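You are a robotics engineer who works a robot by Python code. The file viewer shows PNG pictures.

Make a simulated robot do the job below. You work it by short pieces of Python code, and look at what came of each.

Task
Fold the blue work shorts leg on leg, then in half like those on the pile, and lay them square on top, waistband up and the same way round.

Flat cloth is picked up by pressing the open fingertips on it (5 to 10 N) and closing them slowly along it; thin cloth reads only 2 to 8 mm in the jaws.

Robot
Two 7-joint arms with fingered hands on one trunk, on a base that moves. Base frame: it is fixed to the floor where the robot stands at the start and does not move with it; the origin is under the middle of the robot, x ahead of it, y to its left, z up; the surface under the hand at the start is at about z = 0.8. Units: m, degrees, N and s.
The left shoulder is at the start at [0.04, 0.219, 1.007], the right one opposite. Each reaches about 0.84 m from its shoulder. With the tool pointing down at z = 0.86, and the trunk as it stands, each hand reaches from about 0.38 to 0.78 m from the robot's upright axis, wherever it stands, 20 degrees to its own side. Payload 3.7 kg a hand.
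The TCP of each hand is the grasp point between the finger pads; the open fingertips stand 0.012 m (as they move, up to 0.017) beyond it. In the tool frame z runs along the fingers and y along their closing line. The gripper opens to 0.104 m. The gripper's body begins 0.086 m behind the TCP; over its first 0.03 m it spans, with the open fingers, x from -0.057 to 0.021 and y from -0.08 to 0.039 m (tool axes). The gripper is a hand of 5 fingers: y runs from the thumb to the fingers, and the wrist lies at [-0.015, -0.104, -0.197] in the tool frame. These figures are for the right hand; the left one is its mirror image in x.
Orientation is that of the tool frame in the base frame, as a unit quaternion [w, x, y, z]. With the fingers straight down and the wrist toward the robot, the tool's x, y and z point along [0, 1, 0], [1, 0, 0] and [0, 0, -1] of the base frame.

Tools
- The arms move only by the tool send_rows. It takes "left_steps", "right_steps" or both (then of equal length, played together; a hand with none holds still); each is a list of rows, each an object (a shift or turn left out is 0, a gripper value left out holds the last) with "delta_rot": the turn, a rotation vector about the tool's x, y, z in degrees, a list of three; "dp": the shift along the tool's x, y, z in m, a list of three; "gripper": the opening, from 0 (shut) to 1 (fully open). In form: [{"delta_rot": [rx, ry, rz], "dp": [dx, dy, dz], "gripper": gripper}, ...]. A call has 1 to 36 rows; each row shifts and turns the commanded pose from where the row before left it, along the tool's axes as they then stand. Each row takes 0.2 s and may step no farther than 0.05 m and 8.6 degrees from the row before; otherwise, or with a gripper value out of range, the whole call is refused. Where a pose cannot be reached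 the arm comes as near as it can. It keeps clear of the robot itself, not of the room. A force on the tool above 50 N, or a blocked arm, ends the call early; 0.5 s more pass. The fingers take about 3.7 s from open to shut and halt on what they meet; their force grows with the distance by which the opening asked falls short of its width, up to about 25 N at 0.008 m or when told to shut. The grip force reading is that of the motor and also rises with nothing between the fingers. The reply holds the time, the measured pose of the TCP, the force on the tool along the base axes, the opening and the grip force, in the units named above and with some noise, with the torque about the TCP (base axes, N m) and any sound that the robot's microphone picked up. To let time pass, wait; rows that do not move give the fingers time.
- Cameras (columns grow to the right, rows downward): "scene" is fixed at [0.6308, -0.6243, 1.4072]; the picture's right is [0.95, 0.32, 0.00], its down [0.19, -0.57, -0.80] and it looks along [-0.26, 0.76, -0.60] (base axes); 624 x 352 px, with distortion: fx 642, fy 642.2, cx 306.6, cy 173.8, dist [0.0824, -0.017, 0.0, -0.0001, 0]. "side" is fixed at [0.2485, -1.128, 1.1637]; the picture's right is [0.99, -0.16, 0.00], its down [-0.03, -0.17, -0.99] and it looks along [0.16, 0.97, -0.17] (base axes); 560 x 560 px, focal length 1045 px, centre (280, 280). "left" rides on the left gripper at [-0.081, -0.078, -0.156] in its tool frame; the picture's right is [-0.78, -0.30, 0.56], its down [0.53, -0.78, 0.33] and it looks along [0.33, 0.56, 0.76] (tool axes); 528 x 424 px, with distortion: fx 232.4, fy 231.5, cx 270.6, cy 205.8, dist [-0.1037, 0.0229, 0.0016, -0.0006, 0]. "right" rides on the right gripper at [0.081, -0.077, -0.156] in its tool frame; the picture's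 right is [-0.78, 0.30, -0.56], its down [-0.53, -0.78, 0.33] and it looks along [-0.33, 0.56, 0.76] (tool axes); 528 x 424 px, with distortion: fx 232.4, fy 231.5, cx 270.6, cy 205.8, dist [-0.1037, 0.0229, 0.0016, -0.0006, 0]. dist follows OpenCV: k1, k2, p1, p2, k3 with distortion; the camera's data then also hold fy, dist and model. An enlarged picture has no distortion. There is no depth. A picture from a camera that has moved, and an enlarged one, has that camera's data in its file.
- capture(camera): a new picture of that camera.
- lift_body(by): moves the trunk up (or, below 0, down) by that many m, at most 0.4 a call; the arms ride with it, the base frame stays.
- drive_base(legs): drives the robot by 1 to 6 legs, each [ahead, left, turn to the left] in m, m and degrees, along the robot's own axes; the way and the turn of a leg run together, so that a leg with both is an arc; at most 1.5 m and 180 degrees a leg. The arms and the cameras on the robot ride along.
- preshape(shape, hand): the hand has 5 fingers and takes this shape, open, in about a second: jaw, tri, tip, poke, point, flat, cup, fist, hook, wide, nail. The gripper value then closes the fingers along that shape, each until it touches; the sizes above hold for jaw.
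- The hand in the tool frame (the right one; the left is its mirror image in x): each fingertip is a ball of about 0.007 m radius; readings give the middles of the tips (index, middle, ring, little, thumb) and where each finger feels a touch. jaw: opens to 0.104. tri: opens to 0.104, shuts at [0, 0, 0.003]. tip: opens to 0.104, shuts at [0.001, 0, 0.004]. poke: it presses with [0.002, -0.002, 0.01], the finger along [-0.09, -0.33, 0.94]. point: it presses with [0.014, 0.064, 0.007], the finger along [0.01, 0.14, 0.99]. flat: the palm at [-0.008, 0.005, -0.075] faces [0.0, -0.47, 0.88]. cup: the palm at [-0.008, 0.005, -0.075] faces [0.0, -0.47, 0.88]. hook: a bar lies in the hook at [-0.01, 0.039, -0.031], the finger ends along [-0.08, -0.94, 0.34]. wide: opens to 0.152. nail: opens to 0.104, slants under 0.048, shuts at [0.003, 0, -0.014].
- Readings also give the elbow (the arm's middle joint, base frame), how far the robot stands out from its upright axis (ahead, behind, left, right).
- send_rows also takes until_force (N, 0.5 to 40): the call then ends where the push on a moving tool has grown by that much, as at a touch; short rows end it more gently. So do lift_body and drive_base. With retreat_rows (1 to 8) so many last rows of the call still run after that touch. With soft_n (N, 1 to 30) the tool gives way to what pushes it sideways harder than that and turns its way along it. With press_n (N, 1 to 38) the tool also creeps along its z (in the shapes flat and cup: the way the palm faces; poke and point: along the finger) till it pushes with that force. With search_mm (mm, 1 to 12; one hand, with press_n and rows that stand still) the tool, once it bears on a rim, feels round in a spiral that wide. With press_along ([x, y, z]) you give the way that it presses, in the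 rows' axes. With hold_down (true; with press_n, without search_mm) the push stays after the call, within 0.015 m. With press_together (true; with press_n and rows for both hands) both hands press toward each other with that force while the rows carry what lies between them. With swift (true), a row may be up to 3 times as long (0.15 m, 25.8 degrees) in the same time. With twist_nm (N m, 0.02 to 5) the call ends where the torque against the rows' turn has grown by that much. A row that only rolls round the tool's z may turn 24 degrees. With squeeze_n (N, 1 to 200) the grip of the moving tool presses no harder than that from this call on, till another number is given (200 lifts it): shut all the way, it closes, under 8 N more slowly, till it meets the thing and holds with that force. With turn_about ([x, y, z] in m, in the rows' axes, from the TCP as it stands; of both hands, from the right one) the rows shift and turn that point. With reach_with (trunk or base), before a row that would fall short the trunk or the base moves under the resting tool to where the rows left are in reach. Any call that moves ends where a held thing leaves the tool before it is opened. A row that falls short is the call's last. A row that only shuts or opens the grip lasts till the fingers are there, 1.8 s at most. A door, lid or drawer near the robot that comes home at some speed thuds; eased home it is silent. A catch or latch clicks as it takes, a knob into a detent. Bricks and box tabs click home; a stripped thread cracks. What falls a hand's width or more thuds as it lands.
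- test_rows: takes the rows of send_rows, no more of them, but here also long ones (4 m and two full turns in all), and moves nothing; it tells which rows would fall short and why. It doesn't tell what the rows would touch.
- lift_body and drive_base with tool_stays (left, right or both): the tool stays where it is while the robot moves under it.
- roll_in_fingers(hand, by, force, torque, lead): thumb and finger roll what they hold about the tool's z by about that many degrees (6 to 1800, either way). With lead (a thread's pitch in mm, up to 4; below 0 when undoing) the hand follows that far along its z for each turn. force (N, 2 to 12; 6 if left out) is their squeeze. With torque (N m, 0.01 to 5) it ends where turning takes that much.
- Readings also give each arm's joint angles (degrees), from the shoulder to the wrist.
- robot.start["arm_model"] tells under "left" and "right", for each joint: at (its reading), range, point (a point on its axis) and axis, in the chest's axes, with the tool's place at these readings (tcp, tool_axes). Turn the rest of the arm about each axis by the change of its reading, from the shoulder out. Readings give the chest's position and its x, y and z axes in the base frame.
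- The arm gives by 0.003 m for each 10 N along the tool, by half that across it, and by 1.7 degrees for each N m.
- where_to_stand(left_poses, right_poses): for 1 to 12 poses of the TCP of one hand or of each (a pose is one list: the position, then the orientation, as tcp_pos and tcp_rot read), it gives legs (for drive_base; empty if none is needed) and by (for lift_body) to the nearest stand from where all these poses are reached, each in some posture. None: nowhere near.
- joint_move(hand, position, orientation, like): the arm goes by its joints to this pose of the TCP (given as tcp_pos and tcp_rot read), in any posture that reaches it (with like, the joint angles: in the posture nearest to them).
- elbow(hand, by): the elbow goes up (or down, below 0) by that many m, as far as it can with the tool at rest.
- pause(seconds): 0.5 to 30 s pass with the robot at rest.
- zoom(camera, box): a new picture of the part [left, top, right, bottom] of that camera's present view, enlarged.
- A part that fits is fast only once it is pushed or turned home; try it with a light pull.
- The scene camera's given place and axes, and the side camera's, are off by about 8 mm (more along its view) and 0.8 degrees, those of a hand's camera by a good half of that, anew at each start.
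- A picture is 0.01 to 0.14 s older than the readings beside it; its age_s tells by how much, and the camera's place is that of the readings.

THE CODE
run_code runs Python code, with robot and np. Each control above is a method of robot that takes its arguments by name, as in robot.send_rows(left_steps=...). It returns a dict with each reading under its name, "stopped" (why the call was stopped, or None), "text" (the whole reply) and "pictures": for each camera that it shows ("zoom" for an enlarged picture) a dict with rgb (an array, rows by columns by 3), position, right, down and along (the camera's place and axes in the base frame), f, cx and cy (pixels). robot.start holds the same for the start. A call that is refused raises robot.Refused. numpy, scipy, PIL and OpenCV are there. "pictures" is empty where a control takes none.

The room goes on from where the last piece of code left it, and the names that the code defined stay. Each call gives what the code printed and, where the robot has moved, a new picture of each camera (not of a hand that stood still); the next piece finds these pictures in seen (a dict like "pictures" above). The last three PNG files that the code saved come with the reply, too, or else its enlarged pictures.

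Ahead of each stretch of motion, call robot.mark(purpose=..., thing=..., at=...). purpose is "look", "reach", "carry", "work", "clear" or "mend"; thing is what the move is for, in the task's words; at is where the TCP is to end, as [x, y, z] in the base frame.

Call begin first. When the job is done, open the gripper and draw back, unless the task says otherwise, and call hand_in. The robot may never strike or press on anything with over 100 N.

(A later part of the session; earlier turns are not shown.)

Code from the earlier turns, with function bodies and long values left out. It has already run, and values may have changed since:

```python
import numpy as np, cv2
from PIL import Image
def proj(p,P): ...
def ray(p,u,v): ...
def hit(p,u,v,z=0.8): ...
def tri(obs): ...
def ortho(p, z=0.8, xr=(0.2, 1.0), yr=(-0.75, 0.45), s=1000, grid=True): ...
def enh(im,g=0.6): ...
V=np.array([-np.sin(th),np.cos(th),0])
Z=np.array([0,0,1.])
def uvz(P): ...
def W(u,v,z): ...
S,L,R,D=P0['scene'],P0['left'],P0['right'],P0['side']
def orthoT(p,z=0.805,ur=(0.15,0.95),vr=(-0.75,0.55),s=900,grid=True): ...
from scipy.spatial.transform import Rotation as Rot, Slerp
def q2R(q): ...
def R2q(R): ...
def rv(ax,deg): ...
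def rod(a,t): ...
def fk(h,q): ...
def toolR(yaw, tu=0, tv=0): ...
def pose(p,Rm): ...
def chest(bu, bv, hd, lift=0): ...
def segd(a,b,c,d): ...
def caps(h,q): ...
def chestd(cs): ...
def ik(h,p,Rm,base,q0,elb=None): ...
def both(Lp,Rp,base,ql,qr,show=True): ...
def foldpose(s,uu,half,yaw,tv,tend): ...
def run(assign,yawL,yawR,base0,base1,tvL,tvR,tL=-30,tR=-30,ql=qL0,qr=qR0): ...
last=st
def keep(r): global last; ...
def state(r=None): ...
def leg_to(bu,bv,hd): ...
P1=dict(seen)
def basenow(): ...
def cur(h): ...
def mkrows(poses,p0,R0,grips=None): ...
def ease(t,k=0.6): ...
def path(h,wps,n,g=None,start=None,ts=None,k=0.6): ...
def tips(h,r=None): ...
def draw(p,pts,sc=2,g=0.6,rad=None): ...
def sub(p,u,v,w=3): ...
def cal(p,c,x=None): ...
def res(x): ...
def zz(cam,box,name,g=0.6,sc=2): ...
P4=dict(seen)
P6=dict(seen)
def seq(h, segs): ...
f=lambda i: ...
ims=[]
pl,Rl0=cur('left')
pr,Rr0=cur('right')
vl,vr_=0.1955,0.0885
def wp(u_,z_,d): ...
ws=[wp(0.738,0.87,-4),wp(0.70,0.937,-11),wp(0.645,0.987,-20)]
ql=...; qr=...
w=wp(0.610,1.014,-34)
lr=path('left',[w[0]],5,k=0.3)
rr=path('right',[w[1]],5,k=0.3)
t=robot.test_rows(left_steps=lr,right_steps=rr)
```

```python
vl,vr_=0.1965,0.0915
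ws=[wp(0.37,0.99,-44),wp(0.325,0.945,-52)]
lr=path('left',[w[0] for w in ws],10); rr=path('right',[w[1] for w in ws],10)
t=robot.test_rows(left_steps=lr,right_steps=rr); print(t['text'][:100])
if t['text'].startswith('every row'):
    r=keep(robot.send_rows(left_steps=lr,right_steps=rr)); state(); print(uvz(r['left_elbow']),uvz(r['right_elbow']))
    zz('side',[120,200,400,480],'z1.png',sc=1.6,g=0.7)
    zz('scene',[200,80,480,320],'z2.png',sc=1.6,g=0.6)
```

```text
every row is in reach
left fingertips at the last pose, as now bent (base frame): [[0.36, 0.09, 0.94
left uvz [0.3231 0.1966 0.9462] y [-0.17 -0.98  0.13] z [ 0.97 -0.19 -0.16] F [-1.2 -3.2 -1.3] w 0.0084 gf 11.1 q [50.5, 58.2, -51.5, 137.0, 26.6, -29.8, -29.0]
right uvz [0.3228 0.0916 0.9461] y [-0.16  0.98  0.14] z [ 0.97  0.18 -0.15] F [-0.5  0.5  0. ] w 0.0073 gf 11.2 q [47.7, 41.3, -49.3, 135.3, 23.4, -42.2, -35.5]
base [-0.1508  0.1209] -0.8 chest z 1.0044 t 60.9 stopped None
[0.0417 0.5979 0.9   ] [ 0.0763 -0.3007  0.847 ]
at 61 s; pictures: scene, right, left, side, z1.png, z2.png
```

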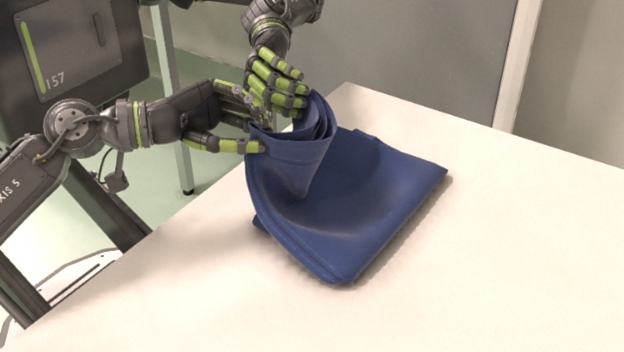

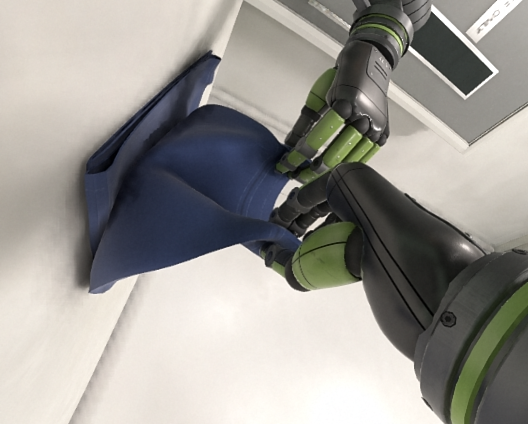

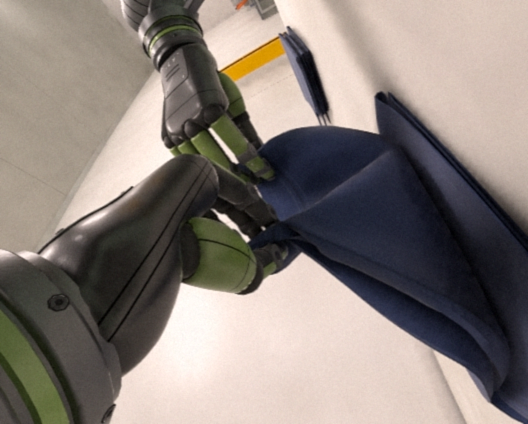

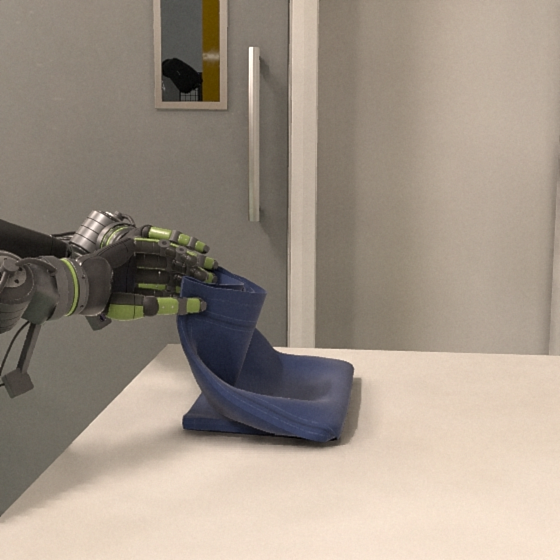

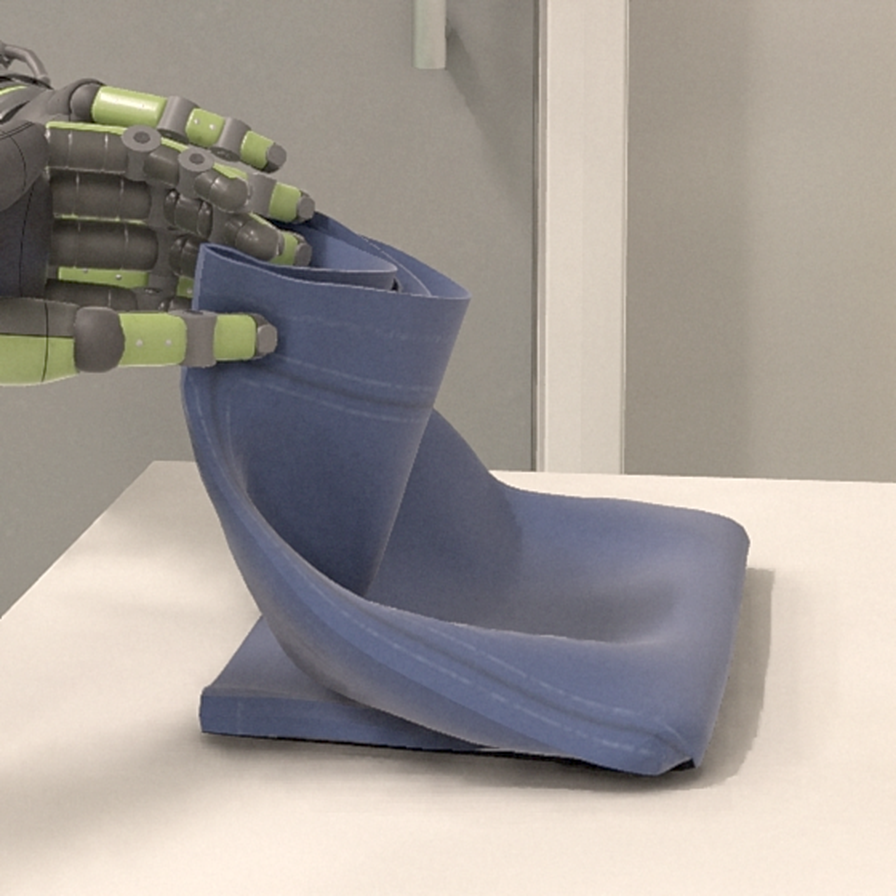

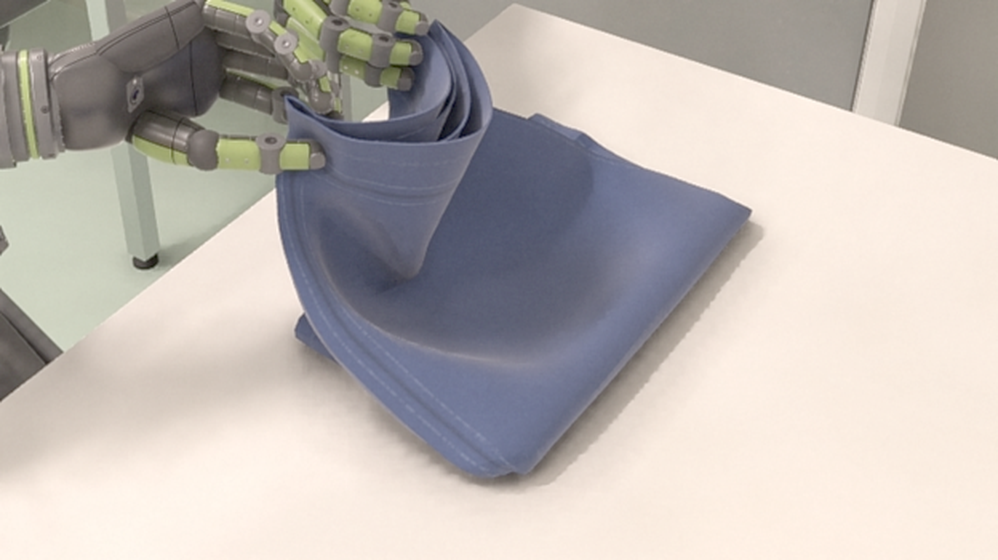

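```python
P10=dict(seen); cS=cal(P10['scene'],'scene')
print('fold',uvz(hit(cS,340,284,0.812)),uvz(hit(cS,448,172,0.82)),'hem in',uvz(hit(cS,253,222,0.808)))
pl,Rl1=cur('left'); pr,Rr1=cur('right')
ql=np.array(last['left_joint angles']); qr=np.array(last['right_joint angles'])
def wq(u_,z_,dv,yw,d=0): return (W(u_,vl+dv,z_),rv(Z,-yw)@rv(V,d)@Rl1),(W(u_,vr_-dv,z_),rv(Z,yw)@rv(V,d)@Rr1)
b=basenow()
for a in [(0.30,0.925,0.012,14),(0.28,0.895,0.02,25),(0.24,0.91,0.06,25,10)]:
    w=wq(*a); ql,qr=both(w[0],w[1],b,ql,qr)
    cp,cR=chest(*b)
    print('   elbows',uvz(cp+cR@fk('left',ql)[2][3]),uvz(cp+cR@fk('right',qr)[2][3]),'wrist',uvz(cp+cR@fk('right',qr)[2][5]),'cam',uvz(w[1][0]+w[1][1]@np.array([0.081,-0.077,-0.156])))
```

```text
fold [0.4747 0.0497 0.812 ] [0.4932 0.3304 0.82  ] hem in [0.3072 0.0854 0.808 ]
L [ 37.  64. -40. 132.  90. -17. -93.] 0mm 0d ch0.15 R [ 58.  58. -65. 132.  40. -13. -43.] 0mm 0d ch0.14 arms 0.06
   elbows [-0.0012  0.6172  0.8931] [ 0.0421 -0.36    0.916 ] wrist [ 0.1657 -0.0968  0.9555] cam [ 0.1736 -0.0489  0.859 ]
L [  17.   52.  -16.  126.  114.  -40. -125.] 0mm 0d ch0.13 R [ 78.  64. -94. 127.  23.  10. -25.] 0mm 0d ch0.15 arms 0.08
   elbows [-0.0292  0.5841  0.8177] [ 0.0349 -0.3769  0.9726] wrist [ 0.1818 -0.1272  0.9255] cam [ 0.1804 -0.0786  0.829 ]
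L [   9.   51.    4.  132.  112.  -56. -107.] 0mm 0d ch0.13 R [  95.   75. -104.  134.  -14.   14.   25.] 0mm 0d ch0.16 arms 0.16
   elbows [-0.0541  0.586   0.8114] [-0.0188 -0.4014  1.0094] wrist [ 0.149  -0.1638  0.9701] cam [ 0.1321 -0.1225  0.8717]
at 61 s; pictures: none, as the robot has not moved
```

```python
ws=[wq(0.297,0.92,0.012,9),wq(0.277,0.89,0.02,15)]
lr=path('left',[w[0] for w in ws],10); rr=path('right',[w[1] for w in ws],10)
print('cam',uvz(ws[1][1][0]+ws[1][1][1]@np.array([0.081,-0.077,-0.156])),uvz(ws[1][0][0]+ws[1][0][1]@np.array([-0.081,-0.077,-0.156])))
t=robot.test_rows(left_steps=lr,right_steps=rr); print(t['text'][:300])
if t['text'].startswith('every row'):
    r=keep(robot.send_rows(left_steps=lr,right_steps=rr)); state(); print(uvz(r['left_elbow']),uvz(r['right_elbow']))
    zz('side',[100,220,380,500],'z1.png',sc=1.6,g=0.7)
    zz('scene',[160,80,480,320],'z2.png',sc=1.6,g=0.6)
```

```text
cam [ 0.1528 -0.059   0.824 ] [0.1549 0.3497 0.8255]
every row is in reach
left fingertips at the last pose, as now bent (base frame): [[0.318, 0.122, 0.884], [0.322, 0.123, 0.902], [0.326, 0.129, 0.917], [0.319, 0.136, 0.935], [0.328, 0.137, 0.887]]
right fingertips at the last pose, as now bent (base frame): [[0.288, 0.01, 0.884], [0.29, 0.006, 0.90
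left uvz [0.2766 0.2161 0.8898] y [-0.42 -0.9   0.14] z [ 0.89 -0.44 -0.15] F [-0.8 -5.3 -1.3] w 0.0076 gf 24.1 q [59.7, 74.8, -76.6, 134.0, 34.6, 4.8, -40.0]
right uvz [0.2773 0.0716 0.8899] y [-0.41  0.9   0.13] z [ 0.89  0.42 -0.16] F [-0.8  2.7 -0.1] w 0.0073 gf 23.9 q [47.9, 60.6, -62.4, 134.6, 38.1, -10.0, -47.7]
base [-0.1508  0.1209] -0.8 chest z 1.0044 t 63.5 stopped None
[-0.0151  0.6382  0.958 ] [ 0.0163 -0.3692  0.8969]
at 64 s; pictures: scene, right, left, side, z1.png, z2.png
```

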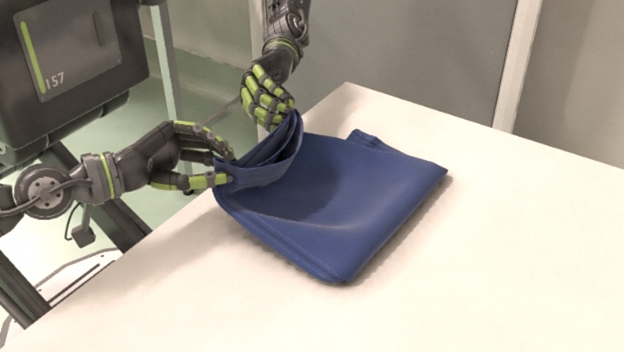

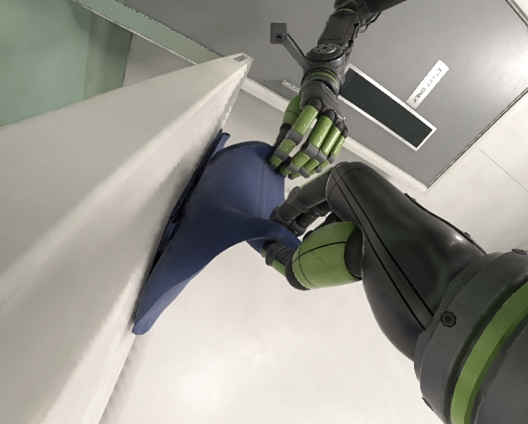

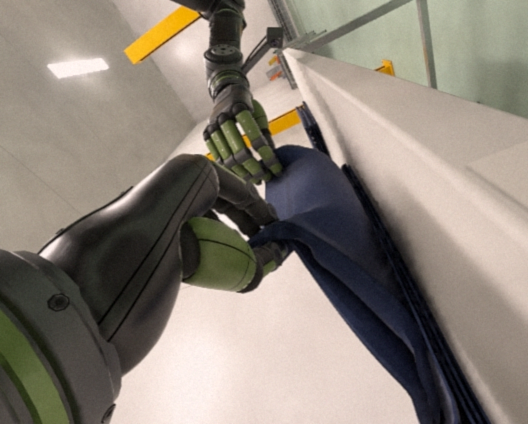

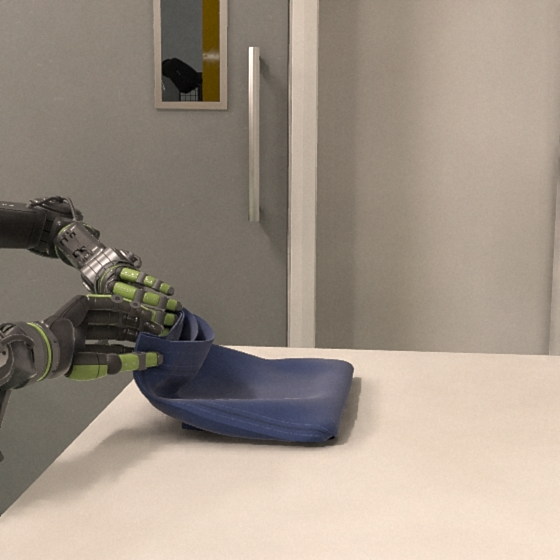

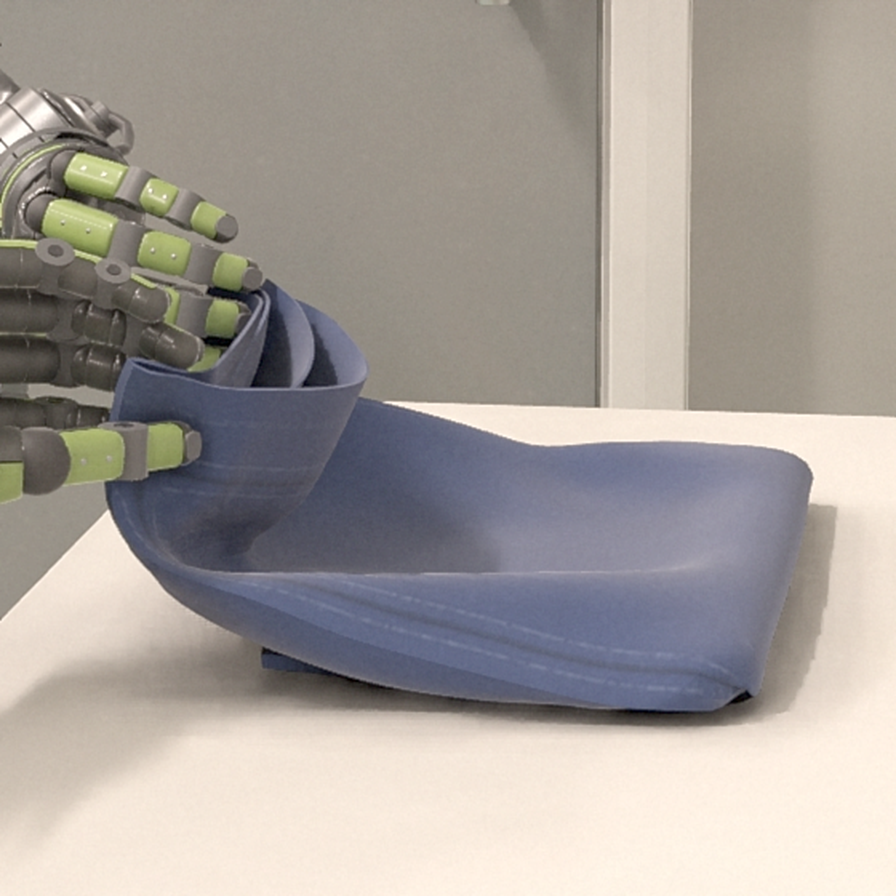

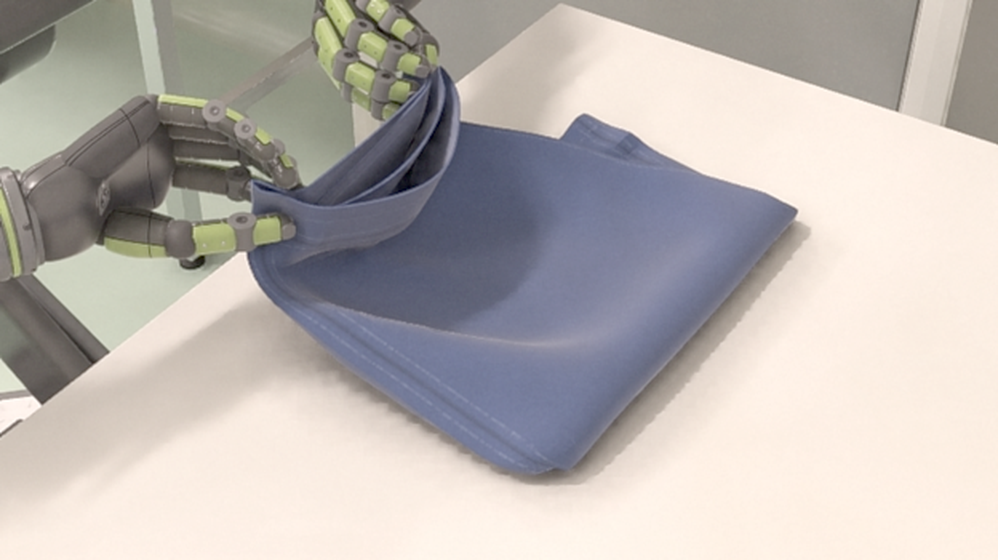

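```python
RN=toolR(0)
pl,Rl2=cur('left'); pr,Rr2=cur('right')
def sl(Ra,Rb,t): return Slerp([0,1],Rot.from_matrix([Ra,Rb]))([t]).as_matrix()[0]
lr=seq('left',[([(W(0.268,0.222,0.888),Rl2)],6,(0.07,0.38),0),
               ([(W(0.25,0.262,0.895),sl(Rl2,RN,0.06)),(W(0.255,0.315,0.925),sl(Rl2,RN,0.22)),(W(0.30,0.335,0.975),sl(Rl2,RN,0.5))],15,(0.38,0.7),0.4)])
rr=seq('right',[([(W(0.268,0.066,0.888),Rr2)],6,(0.07,0.38),0),
               ([(W(0.25,0.026,0.895),sl(Rr2,RN,0.06)),(W(0.255,-0.027,0.925),sl(Rr2,RN,0.22)),(W(0.30,-0.035,0.975),sl(Rr2,RN,0.5))],15,(0.38,0.7),0.4)])
def walk(h,rows):
    p,Rm=cur(h); out=[]
    for r_ in rows:
        p=p+Rm@np.array(r_['dp']); Rm=Rm@Rot.from_rotvec(np.radians(r_['delta_rot'])).as_matrix(); out.append((p,Rm))
    return out
print([uvz(p+Rm@np.array([0.081,-0.077,-0.156]))[[0,2]] for p,Rm in walk('right',rr)[::3]])
t=robot.test_rows(left_steps=lr,right_steps=rr); print(t['text'][:400])
if t['text'].startswith('every row'):
    robot.mark(purpose='clear',thing='blue work shorts',at=[float(a) for a in W(0.30,0.335,0.975)])
    r=keep(robot.send_rows(left_steps=lr,right_steps=rr)); state(); print(uvz(r['left_elbow']),uvz(r['right_elbow']))
    zz('side',[80,280,380,500],'z1.png',sc=1.6,g=0.7)
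    zz('scene',[160,80,480,320],'z2.png',sc=1.6,g=0.6)
```

```text
[array([0.1518, 0.8243]), array([0.1472, 0.8233]), array([0.1339, 0.8249]), array([0.1046, 0.8398]), array([0.0846, 0.8772]), array([0.077 , 0.9279]), array([0.0949, 0.9799])]
left hand would fall short: row 14, 15, 16 (row 14: joint 4 at its end (1 is at the shoulder); short by 0.005 m and 3.0 degrees; another posture of the arm reaches the last pose; with reach_with the robot looks for a place from which the rows are in reach)
right hand would fall short: row 12, 13, 14, 15, 16, 17, 18, 19, 20 (row 12: joint 4 at its end (1 is at the shoulder); short by 0.016 m and 5.
at 64 s; pictures: scene, side
```

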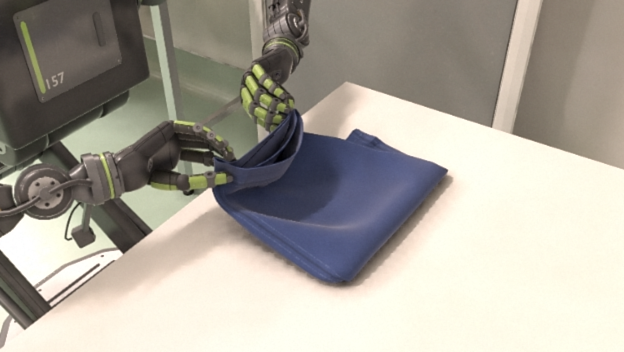

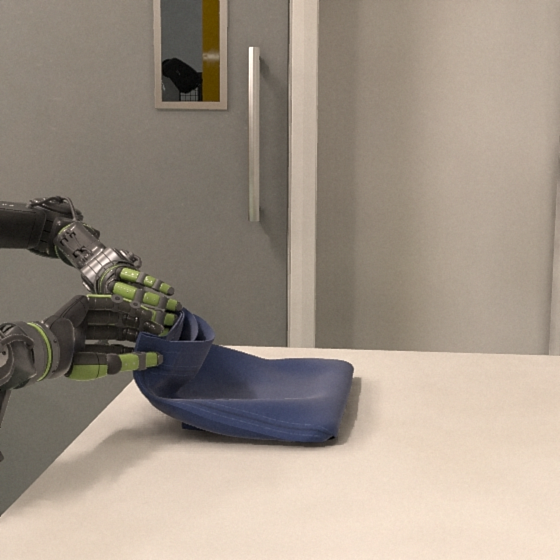

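```python
lr=seq('left',[([(W(0.268,0.222,0.888),Rl2)],6,(0.07,0.38),0),
               ([(W(0.252,0.264,0.895),rv(V,6)@Rl2),(W(0.258,0.318,0.925),rv(V,18)@Rl2),(W(0.30,0.335,0.965),rv(Z,12)@rv(V,42)@Rl2)],14,(0.38,0.7),0.4)])
rr=seq('right',[([(W(0.268,0.066,0.888),Rr2)],6,(0.07,0.38),0),
               ([(W(0.252,0.024,0.895),rv(V,6)@Rr2),(W(0.258,-0.03,0.925),rv(V,18)@Rr2),(W(0.30,-0.04,0.965),rv(Z,-12)@rv(V,42)@Rr2)],14,(0.38,0.7),0.4)])
print([uvz(p+Rm@np.array([0.081,-0.077,-0.156]))[[0,2]] for p,Rm in walk('right',rr)[::3]])
t=robot.test_rows(left_steps=lr,right_steps=rr); print(t['text'][:400])
if t['text'].startswith('every row'):
    robot.mark(purpose='clear',thing='blue work shorts',at=[float(a) for a in W(0.30,0.335,0.965)])
    r=keep(robot.send_rows(left_steps=lr,right_steps=rr)); state(); print(uvz(r['left_elbow']),uvz(r['right_elbow']))
    zz('side',[80,280,380,500],'z1.png',sc=1.6,g=0.7)
    zz('scene',[160,80,480,320],'z2.png',sc=1.6,g=0.6)
```

```text
[array([0.1518, 0.8243]), array([0.1472, 0.8233]), array([0.1373, 0.8264]), array([0.1209, 0.8478]), array([0.1197, 0.8929]), array([0.1181, 0.9441]), array([0.134 , 0.9885])]
every row is in reach
left fingertips at the last pose, as now bent (base frame): [[0.372, 0.228, 0.964], [0.386, 0.23, 0.974], [0.398, 0.237, 0.985], [0.404, 0.241, 1.004], [0.378, 0.245, 0.963]]
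right fingertips at the last pose, as now bent (base frame): [[0.281, -0.102, 0.963], [0.292, -0.111, 0.973], [0.299, -0.124, 0.984], [0.301, -0.13, 1.003], [0.277, -0.12, 0.963]]
left uvz [0.2994 0.3351 0.9665] y [-0.02 -0.92  0.38] z [ 0.64 -0.31 -0.71] F [-0.7 -1.6 -0.2] w 0.0722 gf 0.2 q [91.4, 84.1, -77.2, 119.5, -48.9, 38.2, 105.3]
right uvz [ 0.3003 -0.0404  0.9641] y [-0.03  0.93  0.37] z [ 0.64  0.3  -0.71] F [-0.4  0.5  0.1] w 0.072 gf 0.1 q [148.8, 67.0, -144.1, 123.1, -23.0, 18.0, 87.5]
base [-0.1508  0.1209] -0.8 chest z 1.0043 t 69.0 stopped None
[-0.0531  0.6514  1.011 ] [-0.0335 -0.388   1.1119]
at 69 s; pictures: scene, right, left, side, z1.png, z2.png
```

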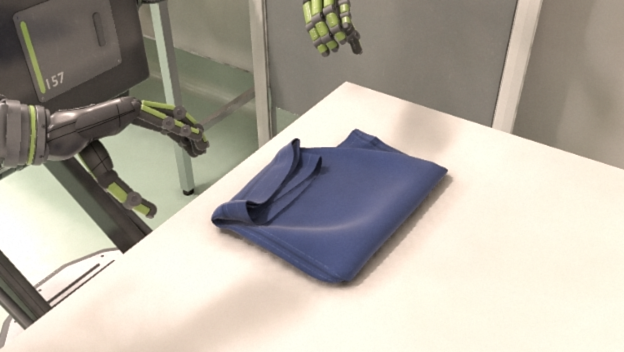

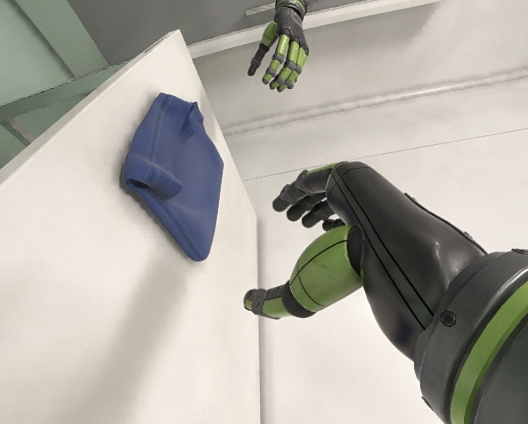

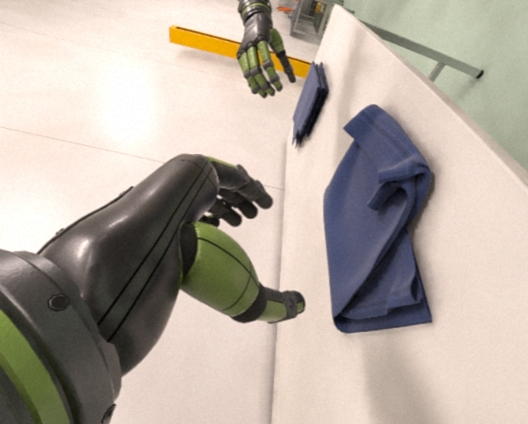

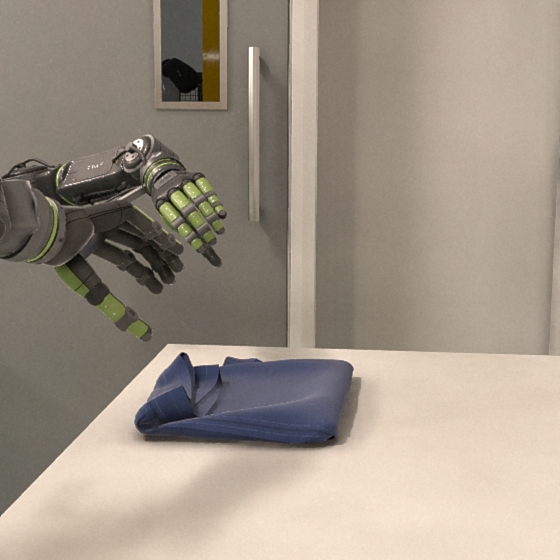

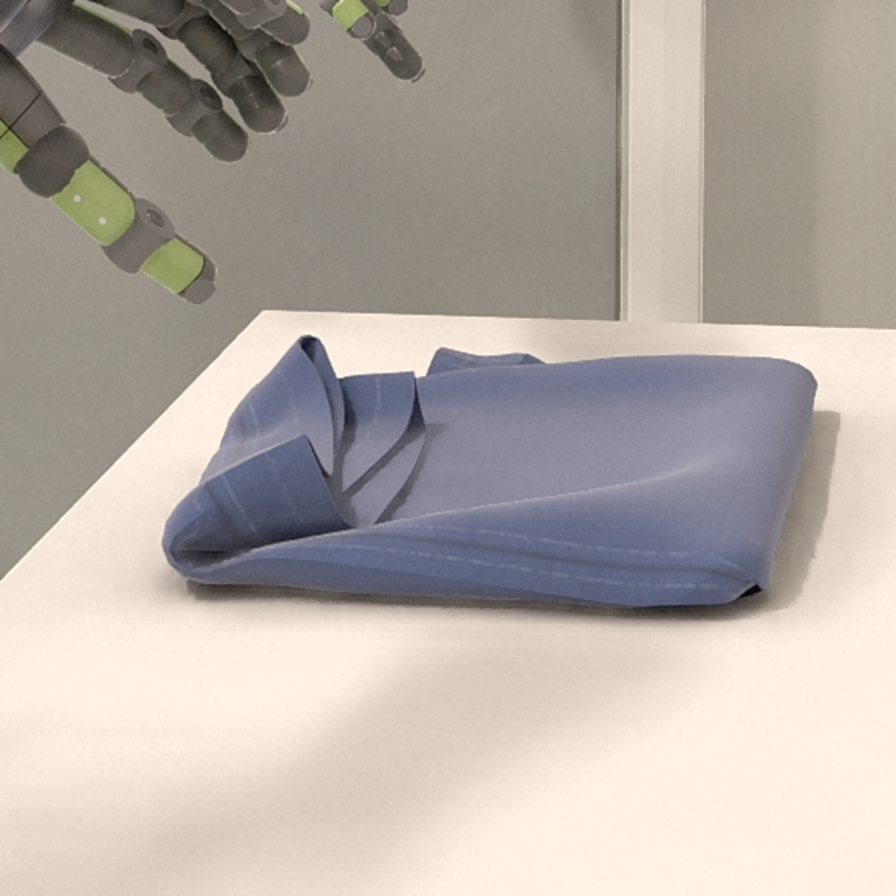

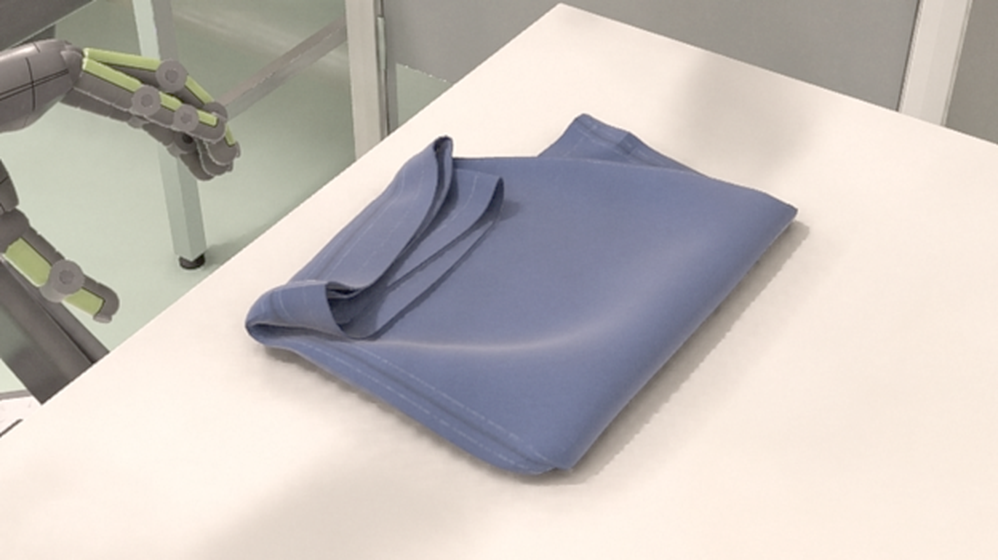

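```python
P11=dict(seen); cS=cal(P11['scene'],'scene'); cD=cal(P11['side'],'side'); cLl=cal(P11['left'],'left'); cRr=cal(P11['right'],'right')
Image.fromarray(orthoT(cS,z=0.82,ur=(0.18,0.6),vr=(-0.02,0.42),s=1900)).save('z1.png')
zz('left',[310,90,450,345],'z2.png',sc=2,g=0.5)
X,e=tri([(cS,448,172),(cD,354,368),(cLl,334,321)]); print('outer fold corner',uvz(X),e)
X,e=tri([(cS,347,282),(cD,335,438),(cRr,202,260)]); print('inner fold corner',uvz(X),e)
qLn=np.array([80,45,-55,95,85,-75,30.]); qRn=np.array([80,45,-55,95,85,-75,30.])
GL=toolR(0,0,8); GR=toolR(0,18,6)
print('GR z',uvz(GR[:,2]),'GL z',uvz(GL[:,2]))
ql,qr=both((W(0.45,0.293,0.815),GL),(W(0.44,0.088,0.815),GR),basenow(),qLn,qRn)
def hold(mu,mv,z_,yaw,tilt=0,sp=0.205):
    Rz=rv(Z,yaw); ax=Rz@V; T=rv(ax,tilt)@Rz
    c=W(mu,mv,z_); return (c+ax*sp/2,T@GL),(c-ax*sp/2,T@GR)
for hd in [-30,-40]:
  for vb0,vb1,ub in [(-0.3,-0.45,0.0),(-0.27,-0.40,0.02)]:
    print(hd,vb0,vb1,ub)
    a,b=ql,qr
    for (mv,z_,tilt,vb) in [(-0.31,1.10,0,vb0),(-0.42,1.0,10,vb0),(-0.42+vb1-vb0,0.95,10,vb1),(-0.60,0.865,20,vb1)]:
        a,b=both(*hold(0.525,mv,z_,-90,tilt),(ub,vb,hd,0.14),a,b)
print('scene cam seen at',proj(cLl,S['position']))
```

```text
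outer fold corner [0.4917 0.3325 0.8186] [0.0008601958703513173, 0.0024325909047359495, 0.0021042980269013615]
inner fold corner [0.476  0.0703 0.8011] [0.003455240443798487, 0.005750432390865738, 0.003584533024801405]
GR z [-0.1045  0.3073 -0.9458] GL z [-0.1392 -0.     -0.9903]
L [ 86.  36. -80.  83.  65. -77.  48.] 0mm 0d ch0.11 R [ 78.  24. -72.  83.  61. -70.  61.] 0mm 0d ch0.09 arms 0.04
-30 -0.3 -0.45 0.0
L [104.  48. -81.  65. 109. -89. -39.] 0mm 0d ch0.13 R [ 123.  -21.  -90.   77.   95. -104.  158.] 13mm 4d ch-0.00 arms 0.05
L [ 97.  28. -89.  53. 103. -82. -35.] 0mm 0d ch0.10 R [ 116.   -5. -105.   94.   92.  -86.  163.] 0mm 0d ch0.03 arms 0.04
L [ 91.  29. -88.  55. 100. -77. -35.] 0mm 0d ch0.10 R [ 103.   -4. -101.   95.   80.  -91.  165.] 0mm 0d ch0.04 arms 0.04
L [ 84.  13. -89.  33.  93. -78. -41.] 0mm 0d ch0.07 R [ 76.   8. -89.  98.  57. -94. 157.] 0mm 0d ch0.06 arms 0.04
-30 -0.27 -0.4 0.02
L [103.  46. -80.  70. 108. -87. -33.] 0mm 0d ch0.13 R [ 135.  -21. -100.   80.  108.  -96.  157.] 0mm 0d ch-0.02 arms 0.04
L [ 97.  25. -88.  54. 102. -81. -31.] 0mm 0d ch0.09 R [ 120.    0. -109.  101.   94.  -81.  163.] 0mm 0d ch0.04 arms 0.04
L [ 91.  26. -88.  56.  99. -77. -31.] 0mm 0d ch0.10 R [ 104.    2. -102.  102.   79.  -90.  166.] 0mm 0d ch0.05 arms 0.04
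L [ 84.   1. -87.  17.  91. -79. -44.] 0mm 0d ch0.05 R [ 76.  17. -89. 104.  57. -92. 154.] 0mm 0d ch0.08 arms 0.04
-40 -0.3 -0.45 0.0
L [107.  65. -83.  76. 109. -90. -34.] 0mm 0d ch0.15 R [129. -21. -90.  82.  98. -91. 155.] 33mm 11d ch-0.01 arms 0.08
L [ 98.  47. -90.  68. 102. -81. -29.] 0mm 0d ch0.13 R [111. -14. -99.  86.  87. -89. 156.] 0mm 0d ch0.02 arms 0.04
L [ 92.  48. -89.  70.  99. -76. -29.] 0mm 0d ch0.13 R [ 99. -14. -97.  87.  75. -92. 157.] 0mm 0d ch0.03 arms 0.04
L [ 84.  35. -91.  55.  93. -76. -30.] 0mm 0d ch0.11 R [ 77.  -4. -90.  89.  58. -90. 150.] 0mm 0d ch0.04 arms 0.04
-40 -0.27 -0.4 0.02
L [105.  63. -81.  80. 108. -88. -29.] 0mm 0d ch0.15 R [128. -21. -90.  83.  98. -96. 155.] 17mm 5d ch-0.01 arms 0.06
L [ 98.  44. -90.  70. 101. -80. -24.] 0mm 0d ch0.12 R [ 113.   -8. -101.   93.   88.  -86.  157.] 0mm 0d ch0.03 arms 0.04
L [ 92.  45. -89.  71.  98. -75. -24.] 0mm 0d ch0.12 R [101.  -8. -99.  94.  76. -91. 159.] 0mm 0d ch0.04 arms 0.04
L [ 84.  26. -90.  50.  92. -76. -27.] 0mm 0d ch0.10 R [ 78.   5. -91.  95.  59. -88. 148.] 0mm 0d ch0.06 arms 0.04
scene cam seen at [160.7116 130.6607]
at 69 s; pictures: z1.png, z2.png
```

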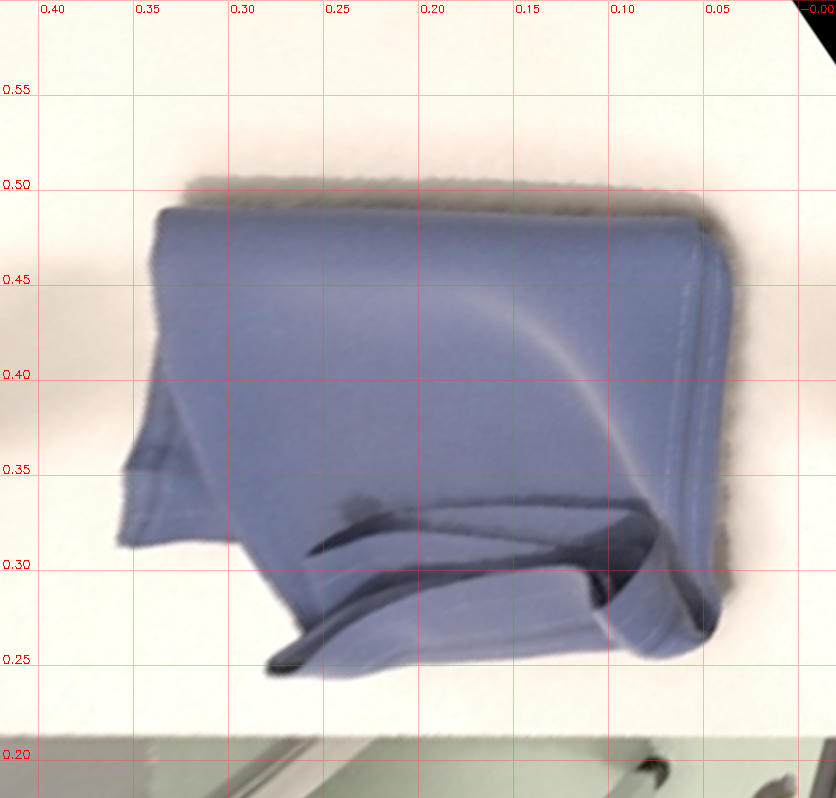

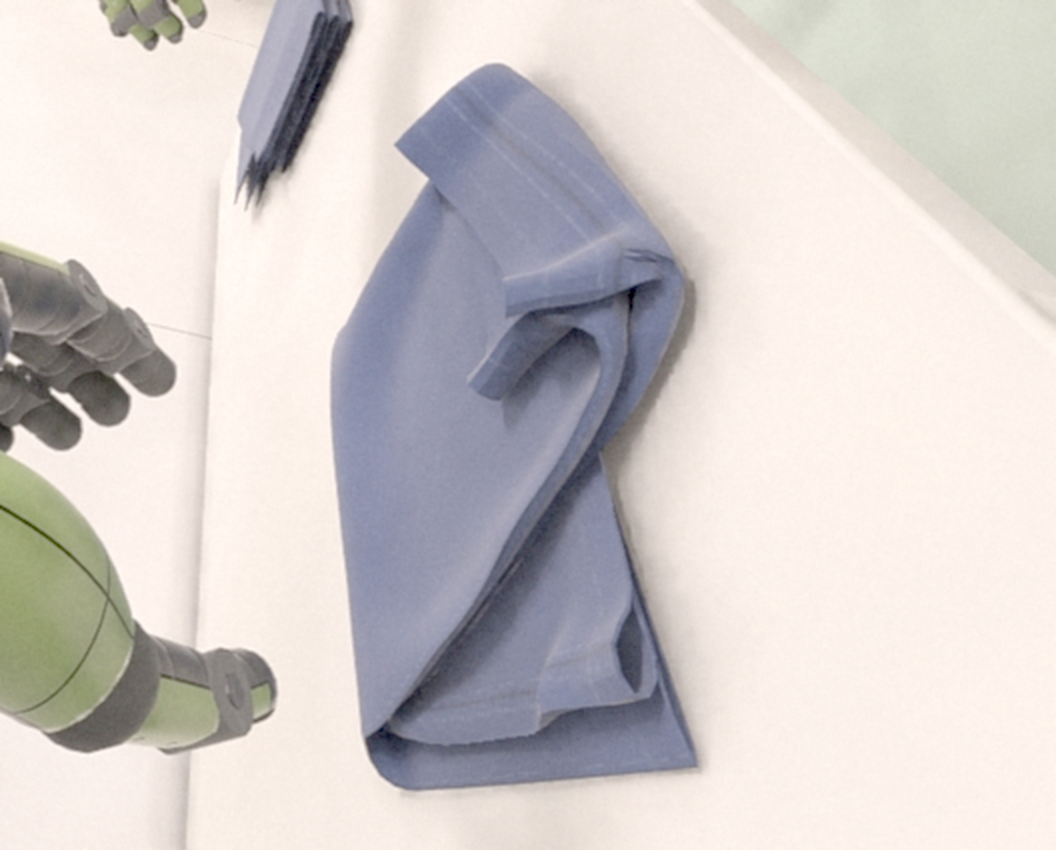

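```python
GL=toolR(0,0,4); GR=toolR(5,17,2)
for nm,G in [('L',GL),('R',GR)]:
    sx=1 if nm=='R' else -1
    T=np.array([[0.006*sx,0.039,0.0035],[-0.011*sx,0.039,0.0045],[-0.027*sx,0.039,0],[-0.043*sx,0.04,-0.014],[0,-0.039,0.003]])@G.T
    print(nm,[uvz(x) for x in T])
tl=W(0.45,0.295,0.95); tr=W(0.44,0.075,0.95)
ql,qr=both((tl,GL),(tr,GR),basenow(),qLn,qRn)
robot.mark(purpose='reach',thing='blue work shorts',at=[float(a) for a in W(0.471,0.291,0.815)])
try:
    r=keep(robot.joint_move(hand='left',position=[float(a) for a in tl],orientation=R2q(GL),like=[float(a) for a in ql])); state()
    robot.mark(purpose='reach',thing='blue work shorts',at=[float(a) for a in W(0.465,0.09,0.815)])
    r=keep(robot.joint_move(hand='right',position=[float(a) for a in tr],orientation=R2q(GR),like=[float(a) for a in qr])); state()
except robot.Refused as ex: print('refused',ex)
```

```text
L [array([ 0.0387, -0.006 , -0.0062]), array([ 0.0386,  0.011 , -0.0072]), array([ 0.0389,  0.027 , -0.0027]), array([0.0409, 0.043 , 0.0112]), array([-0.0391, -0.    , -0.0003])]
R [array([ 0.0382,  0.0104, -0.0019]), array([ 0.0396, -0.0055, -0.0078]), array([ 0.0412, -0.0221, -0.0082]), array([ 0.0441, -0.0413,  0.0004]), array([-0.0389, -0.0028, -0.0026])]
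L [105.  35. -85.  80.  76. -82.  46.] 0mm 0d ch0.11 R [ 95.  26. -73.  82.  73. -75.  56.] 0mm 0d ch0.09 arms 0.06
left uvz [0.4501 0.2951 0.9501] y [ 1.   -0.   -0.07] z [-0.07  0.   -1.  ] F [-0.2 -0.1 -0.2] w 0.0722 gf 0.0 q [102.6, 35.6, -81.6, 80.8, 73.8, -84.0, 45.3]
right uvz [ 0.3009 -0.0412  0.9638] y [-0.03  0.93  0.37] z [ 0.64  0.3  -0.71] F [-0.5  0.5  0. ] w 0.072 gf 0.1 q [149.0, 67.1, -144.3, 123.3, -23.1, 17.9, 87.6]
base [-0.1508  0.1209] -0.8 chest z 1.0047 t 73.2 stopped None
left uvz [0.4502 0.2962 0.9501] y [ 1.   -0.   -0.07] z [-0.07  0.   -1.  ] F [ 0.   0.  -0.1] w 0.0722 gf 0.0 q [102.7, 35.8, -81.5, 81.1, 73.9, -84.1, 45.4]
right uvz [0.4397 0.0753 0.9495] y [ 1.    0.09 -0.01] z [-0.04  0.29 -0.96] F [-0.2  0.4  0.3] w 0.0722 gf 0.0 q [93.3, 25.8, -70.0, 83.0, 71.1, -76.6, 56.1]
base [-0.1508  0.1209] -0.8 chest z 1.0042 t 76.6 stopped None
at 77 s; pictures: scene, right, left, side
```

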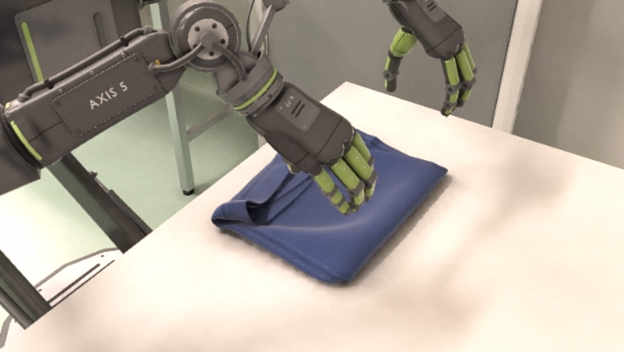

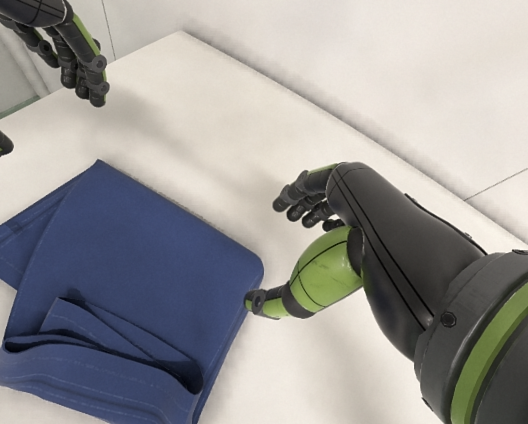

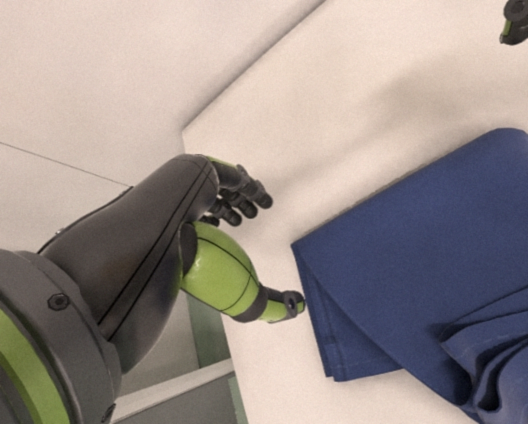

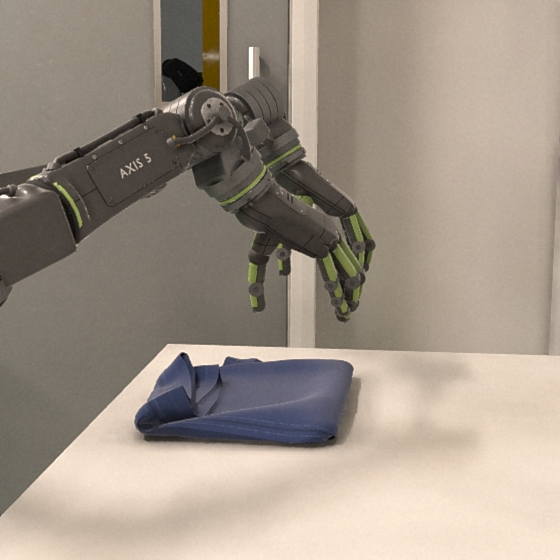

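```python
P12=dict(seen)
Image.fromarray(orthoT(cal(P12['right'],'right'),z=0.818,ur=(0.2,0.58),vr=(-0.02,0.42),s=1900)).save('z1.png')
Image.fromarray(orthoT(cal(P12['left'],'left'),z=0.818,ur=(0.2,0.58),vr=(-0.02,0.42),s=1900)).save('z2.png')
X,e=tri([(cal(P12['scene'],'scene'),448,172),(cal(P12['right'],'right'),98,159),(cal(P12['left'],'left'),291,245)]); print('outer fold corner',uvz(X),e)
```

```text
outer fold corner [0.4902 0.3406 0.8138] [0.0013973387468937642, 0.0020099195130168328, 0.0008099230504511395]
at 77 s; pictures: z1.png, z2.png
```

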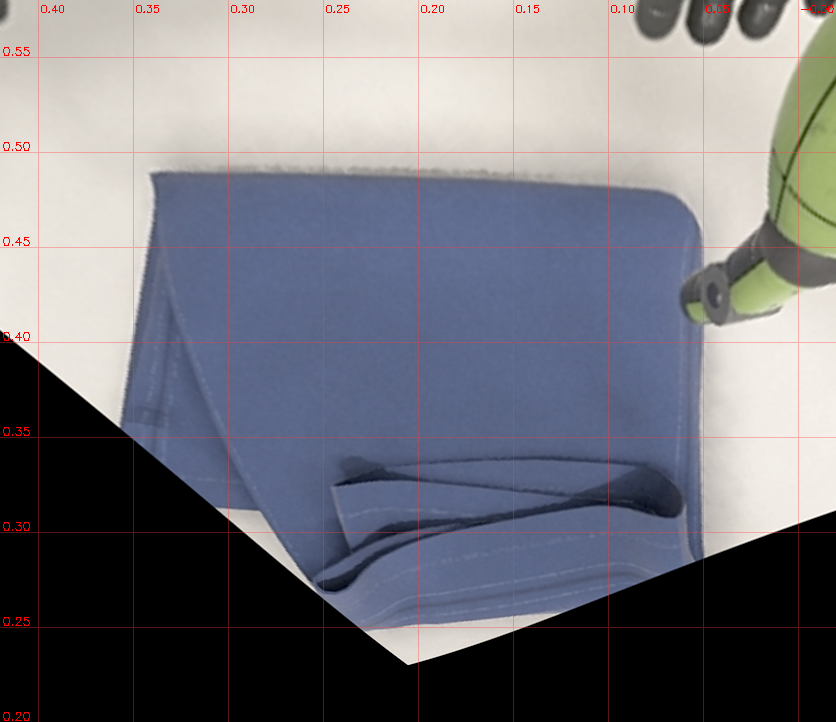

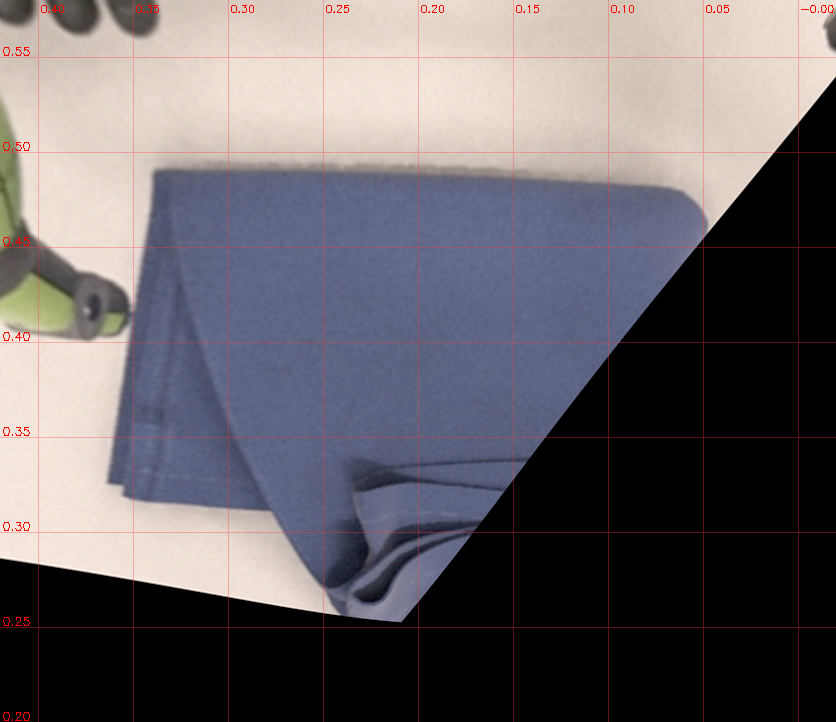

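```python
GL=toolR(0,0,6); GR=toolR(5,17,4.5)
lr=path('left',[(W(0.468,0.295,0.87),GL),(W(0.4715,0.295,0.826),GL)],10,g=(0.7,0.62)); rr=path('right',[(W(0.459,0.091,0.87),GR),(W(0.462,0.096,0.827),GR)],10,g=(0.7,0.62))
t=robot.test_rows(left_steps=lr,right_steps=rr); print(t['text'][:300])
if t['text'].startswith('every row'):
    r=keep(robot.send_rows(left_steps=lr,right_steps=rr))
    z0=[{'dp':[0,0,0]}]*6
    r=keep(robot.send_rows(left_steps=z0,right_steps=z0,press_n=6)); state()
    for h in['left','right']: print(h,[uvz(x) for x in tips(h)[[0,1,2,4]]],r.get(h+'_touch'),uvz(r[h+'_ft_torque']),uvz(r[h+'_elbow']))
    zz('side',[200,300,420,480],'z1.png',sc=1.5,g=0.7); zz('left',[200,160,350,330],'z2.png',sc=1.5); zz('right',[200,160,350,330],'z3.png',sc=1.5)
```

```text
every row is in reach
left fingertips at the last pose, as now bent (base frame): [[0.571, 0.14, 0.817], [0.577, 0.156, 0.817], [0.582, 0.173, 0.821], [0.588, 0.185, 0.834], [0.49, 0.17, 0.828]]
right fingertips at the last pose, as now bent (base frame): [[0.515, -0.031, 0.824], [0.512, -0.047, 0.8
left uvz [0.4701 0.2933 0.8157] y [ 1.    0.01 -0.1 ] z [-0.1  -0.01 -1.  ] F [0.1 0.8 5.2] w 0.0638 gf 0.0 q [88.6, 35.2, -85.0, 79.9, 65.2, -72.1, 48.5]
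right uvz [0.4612 0.0986 0.8174] y [ 0.99  0.1  -0.05] z [-0.08  0.29 -0.95] F [-0.  -0.2  3.1] w 0.0647 gf 0.1 q [80.0, 21.9, -74.3, 77.9, 62.3, -65.0, 55.5]
base [-0.1508  0.1209] -0.8 chest z 1.0093 t 81.6 stopped None
left [array([0.5091, 0.2876, 0.8083]), array([0.5085, 0.3043, 0.8083]), array([0.5101, 0.3211, 0.8114]), array([0.4301, 0.2935, 0.8174])] [[-0.0099, 0.0418, 0.0119], [0.0089, 0.0392, 0.0117], None, None, None] [-0.0118 -0.1071 -0.01  ] [0.1638 0.502  1.005 ]
right [array([0.4996, 0.1092, 0.8137]), array([0.5016, 0.094 , 0.8085]), array([0.5034, 0.0765, 0.8076]), array([0.4213, 0.0958, 0.8167])] [None, None, [-0.0313, 0.041, 0.0081], None, None] [-0.0937 -0.0364 -0.02  ] [ 0.1823 -0.2047  0.963 ]
at 82 s; pictures: scene, right, left, side, z1.png, z2.png, z3.png
```

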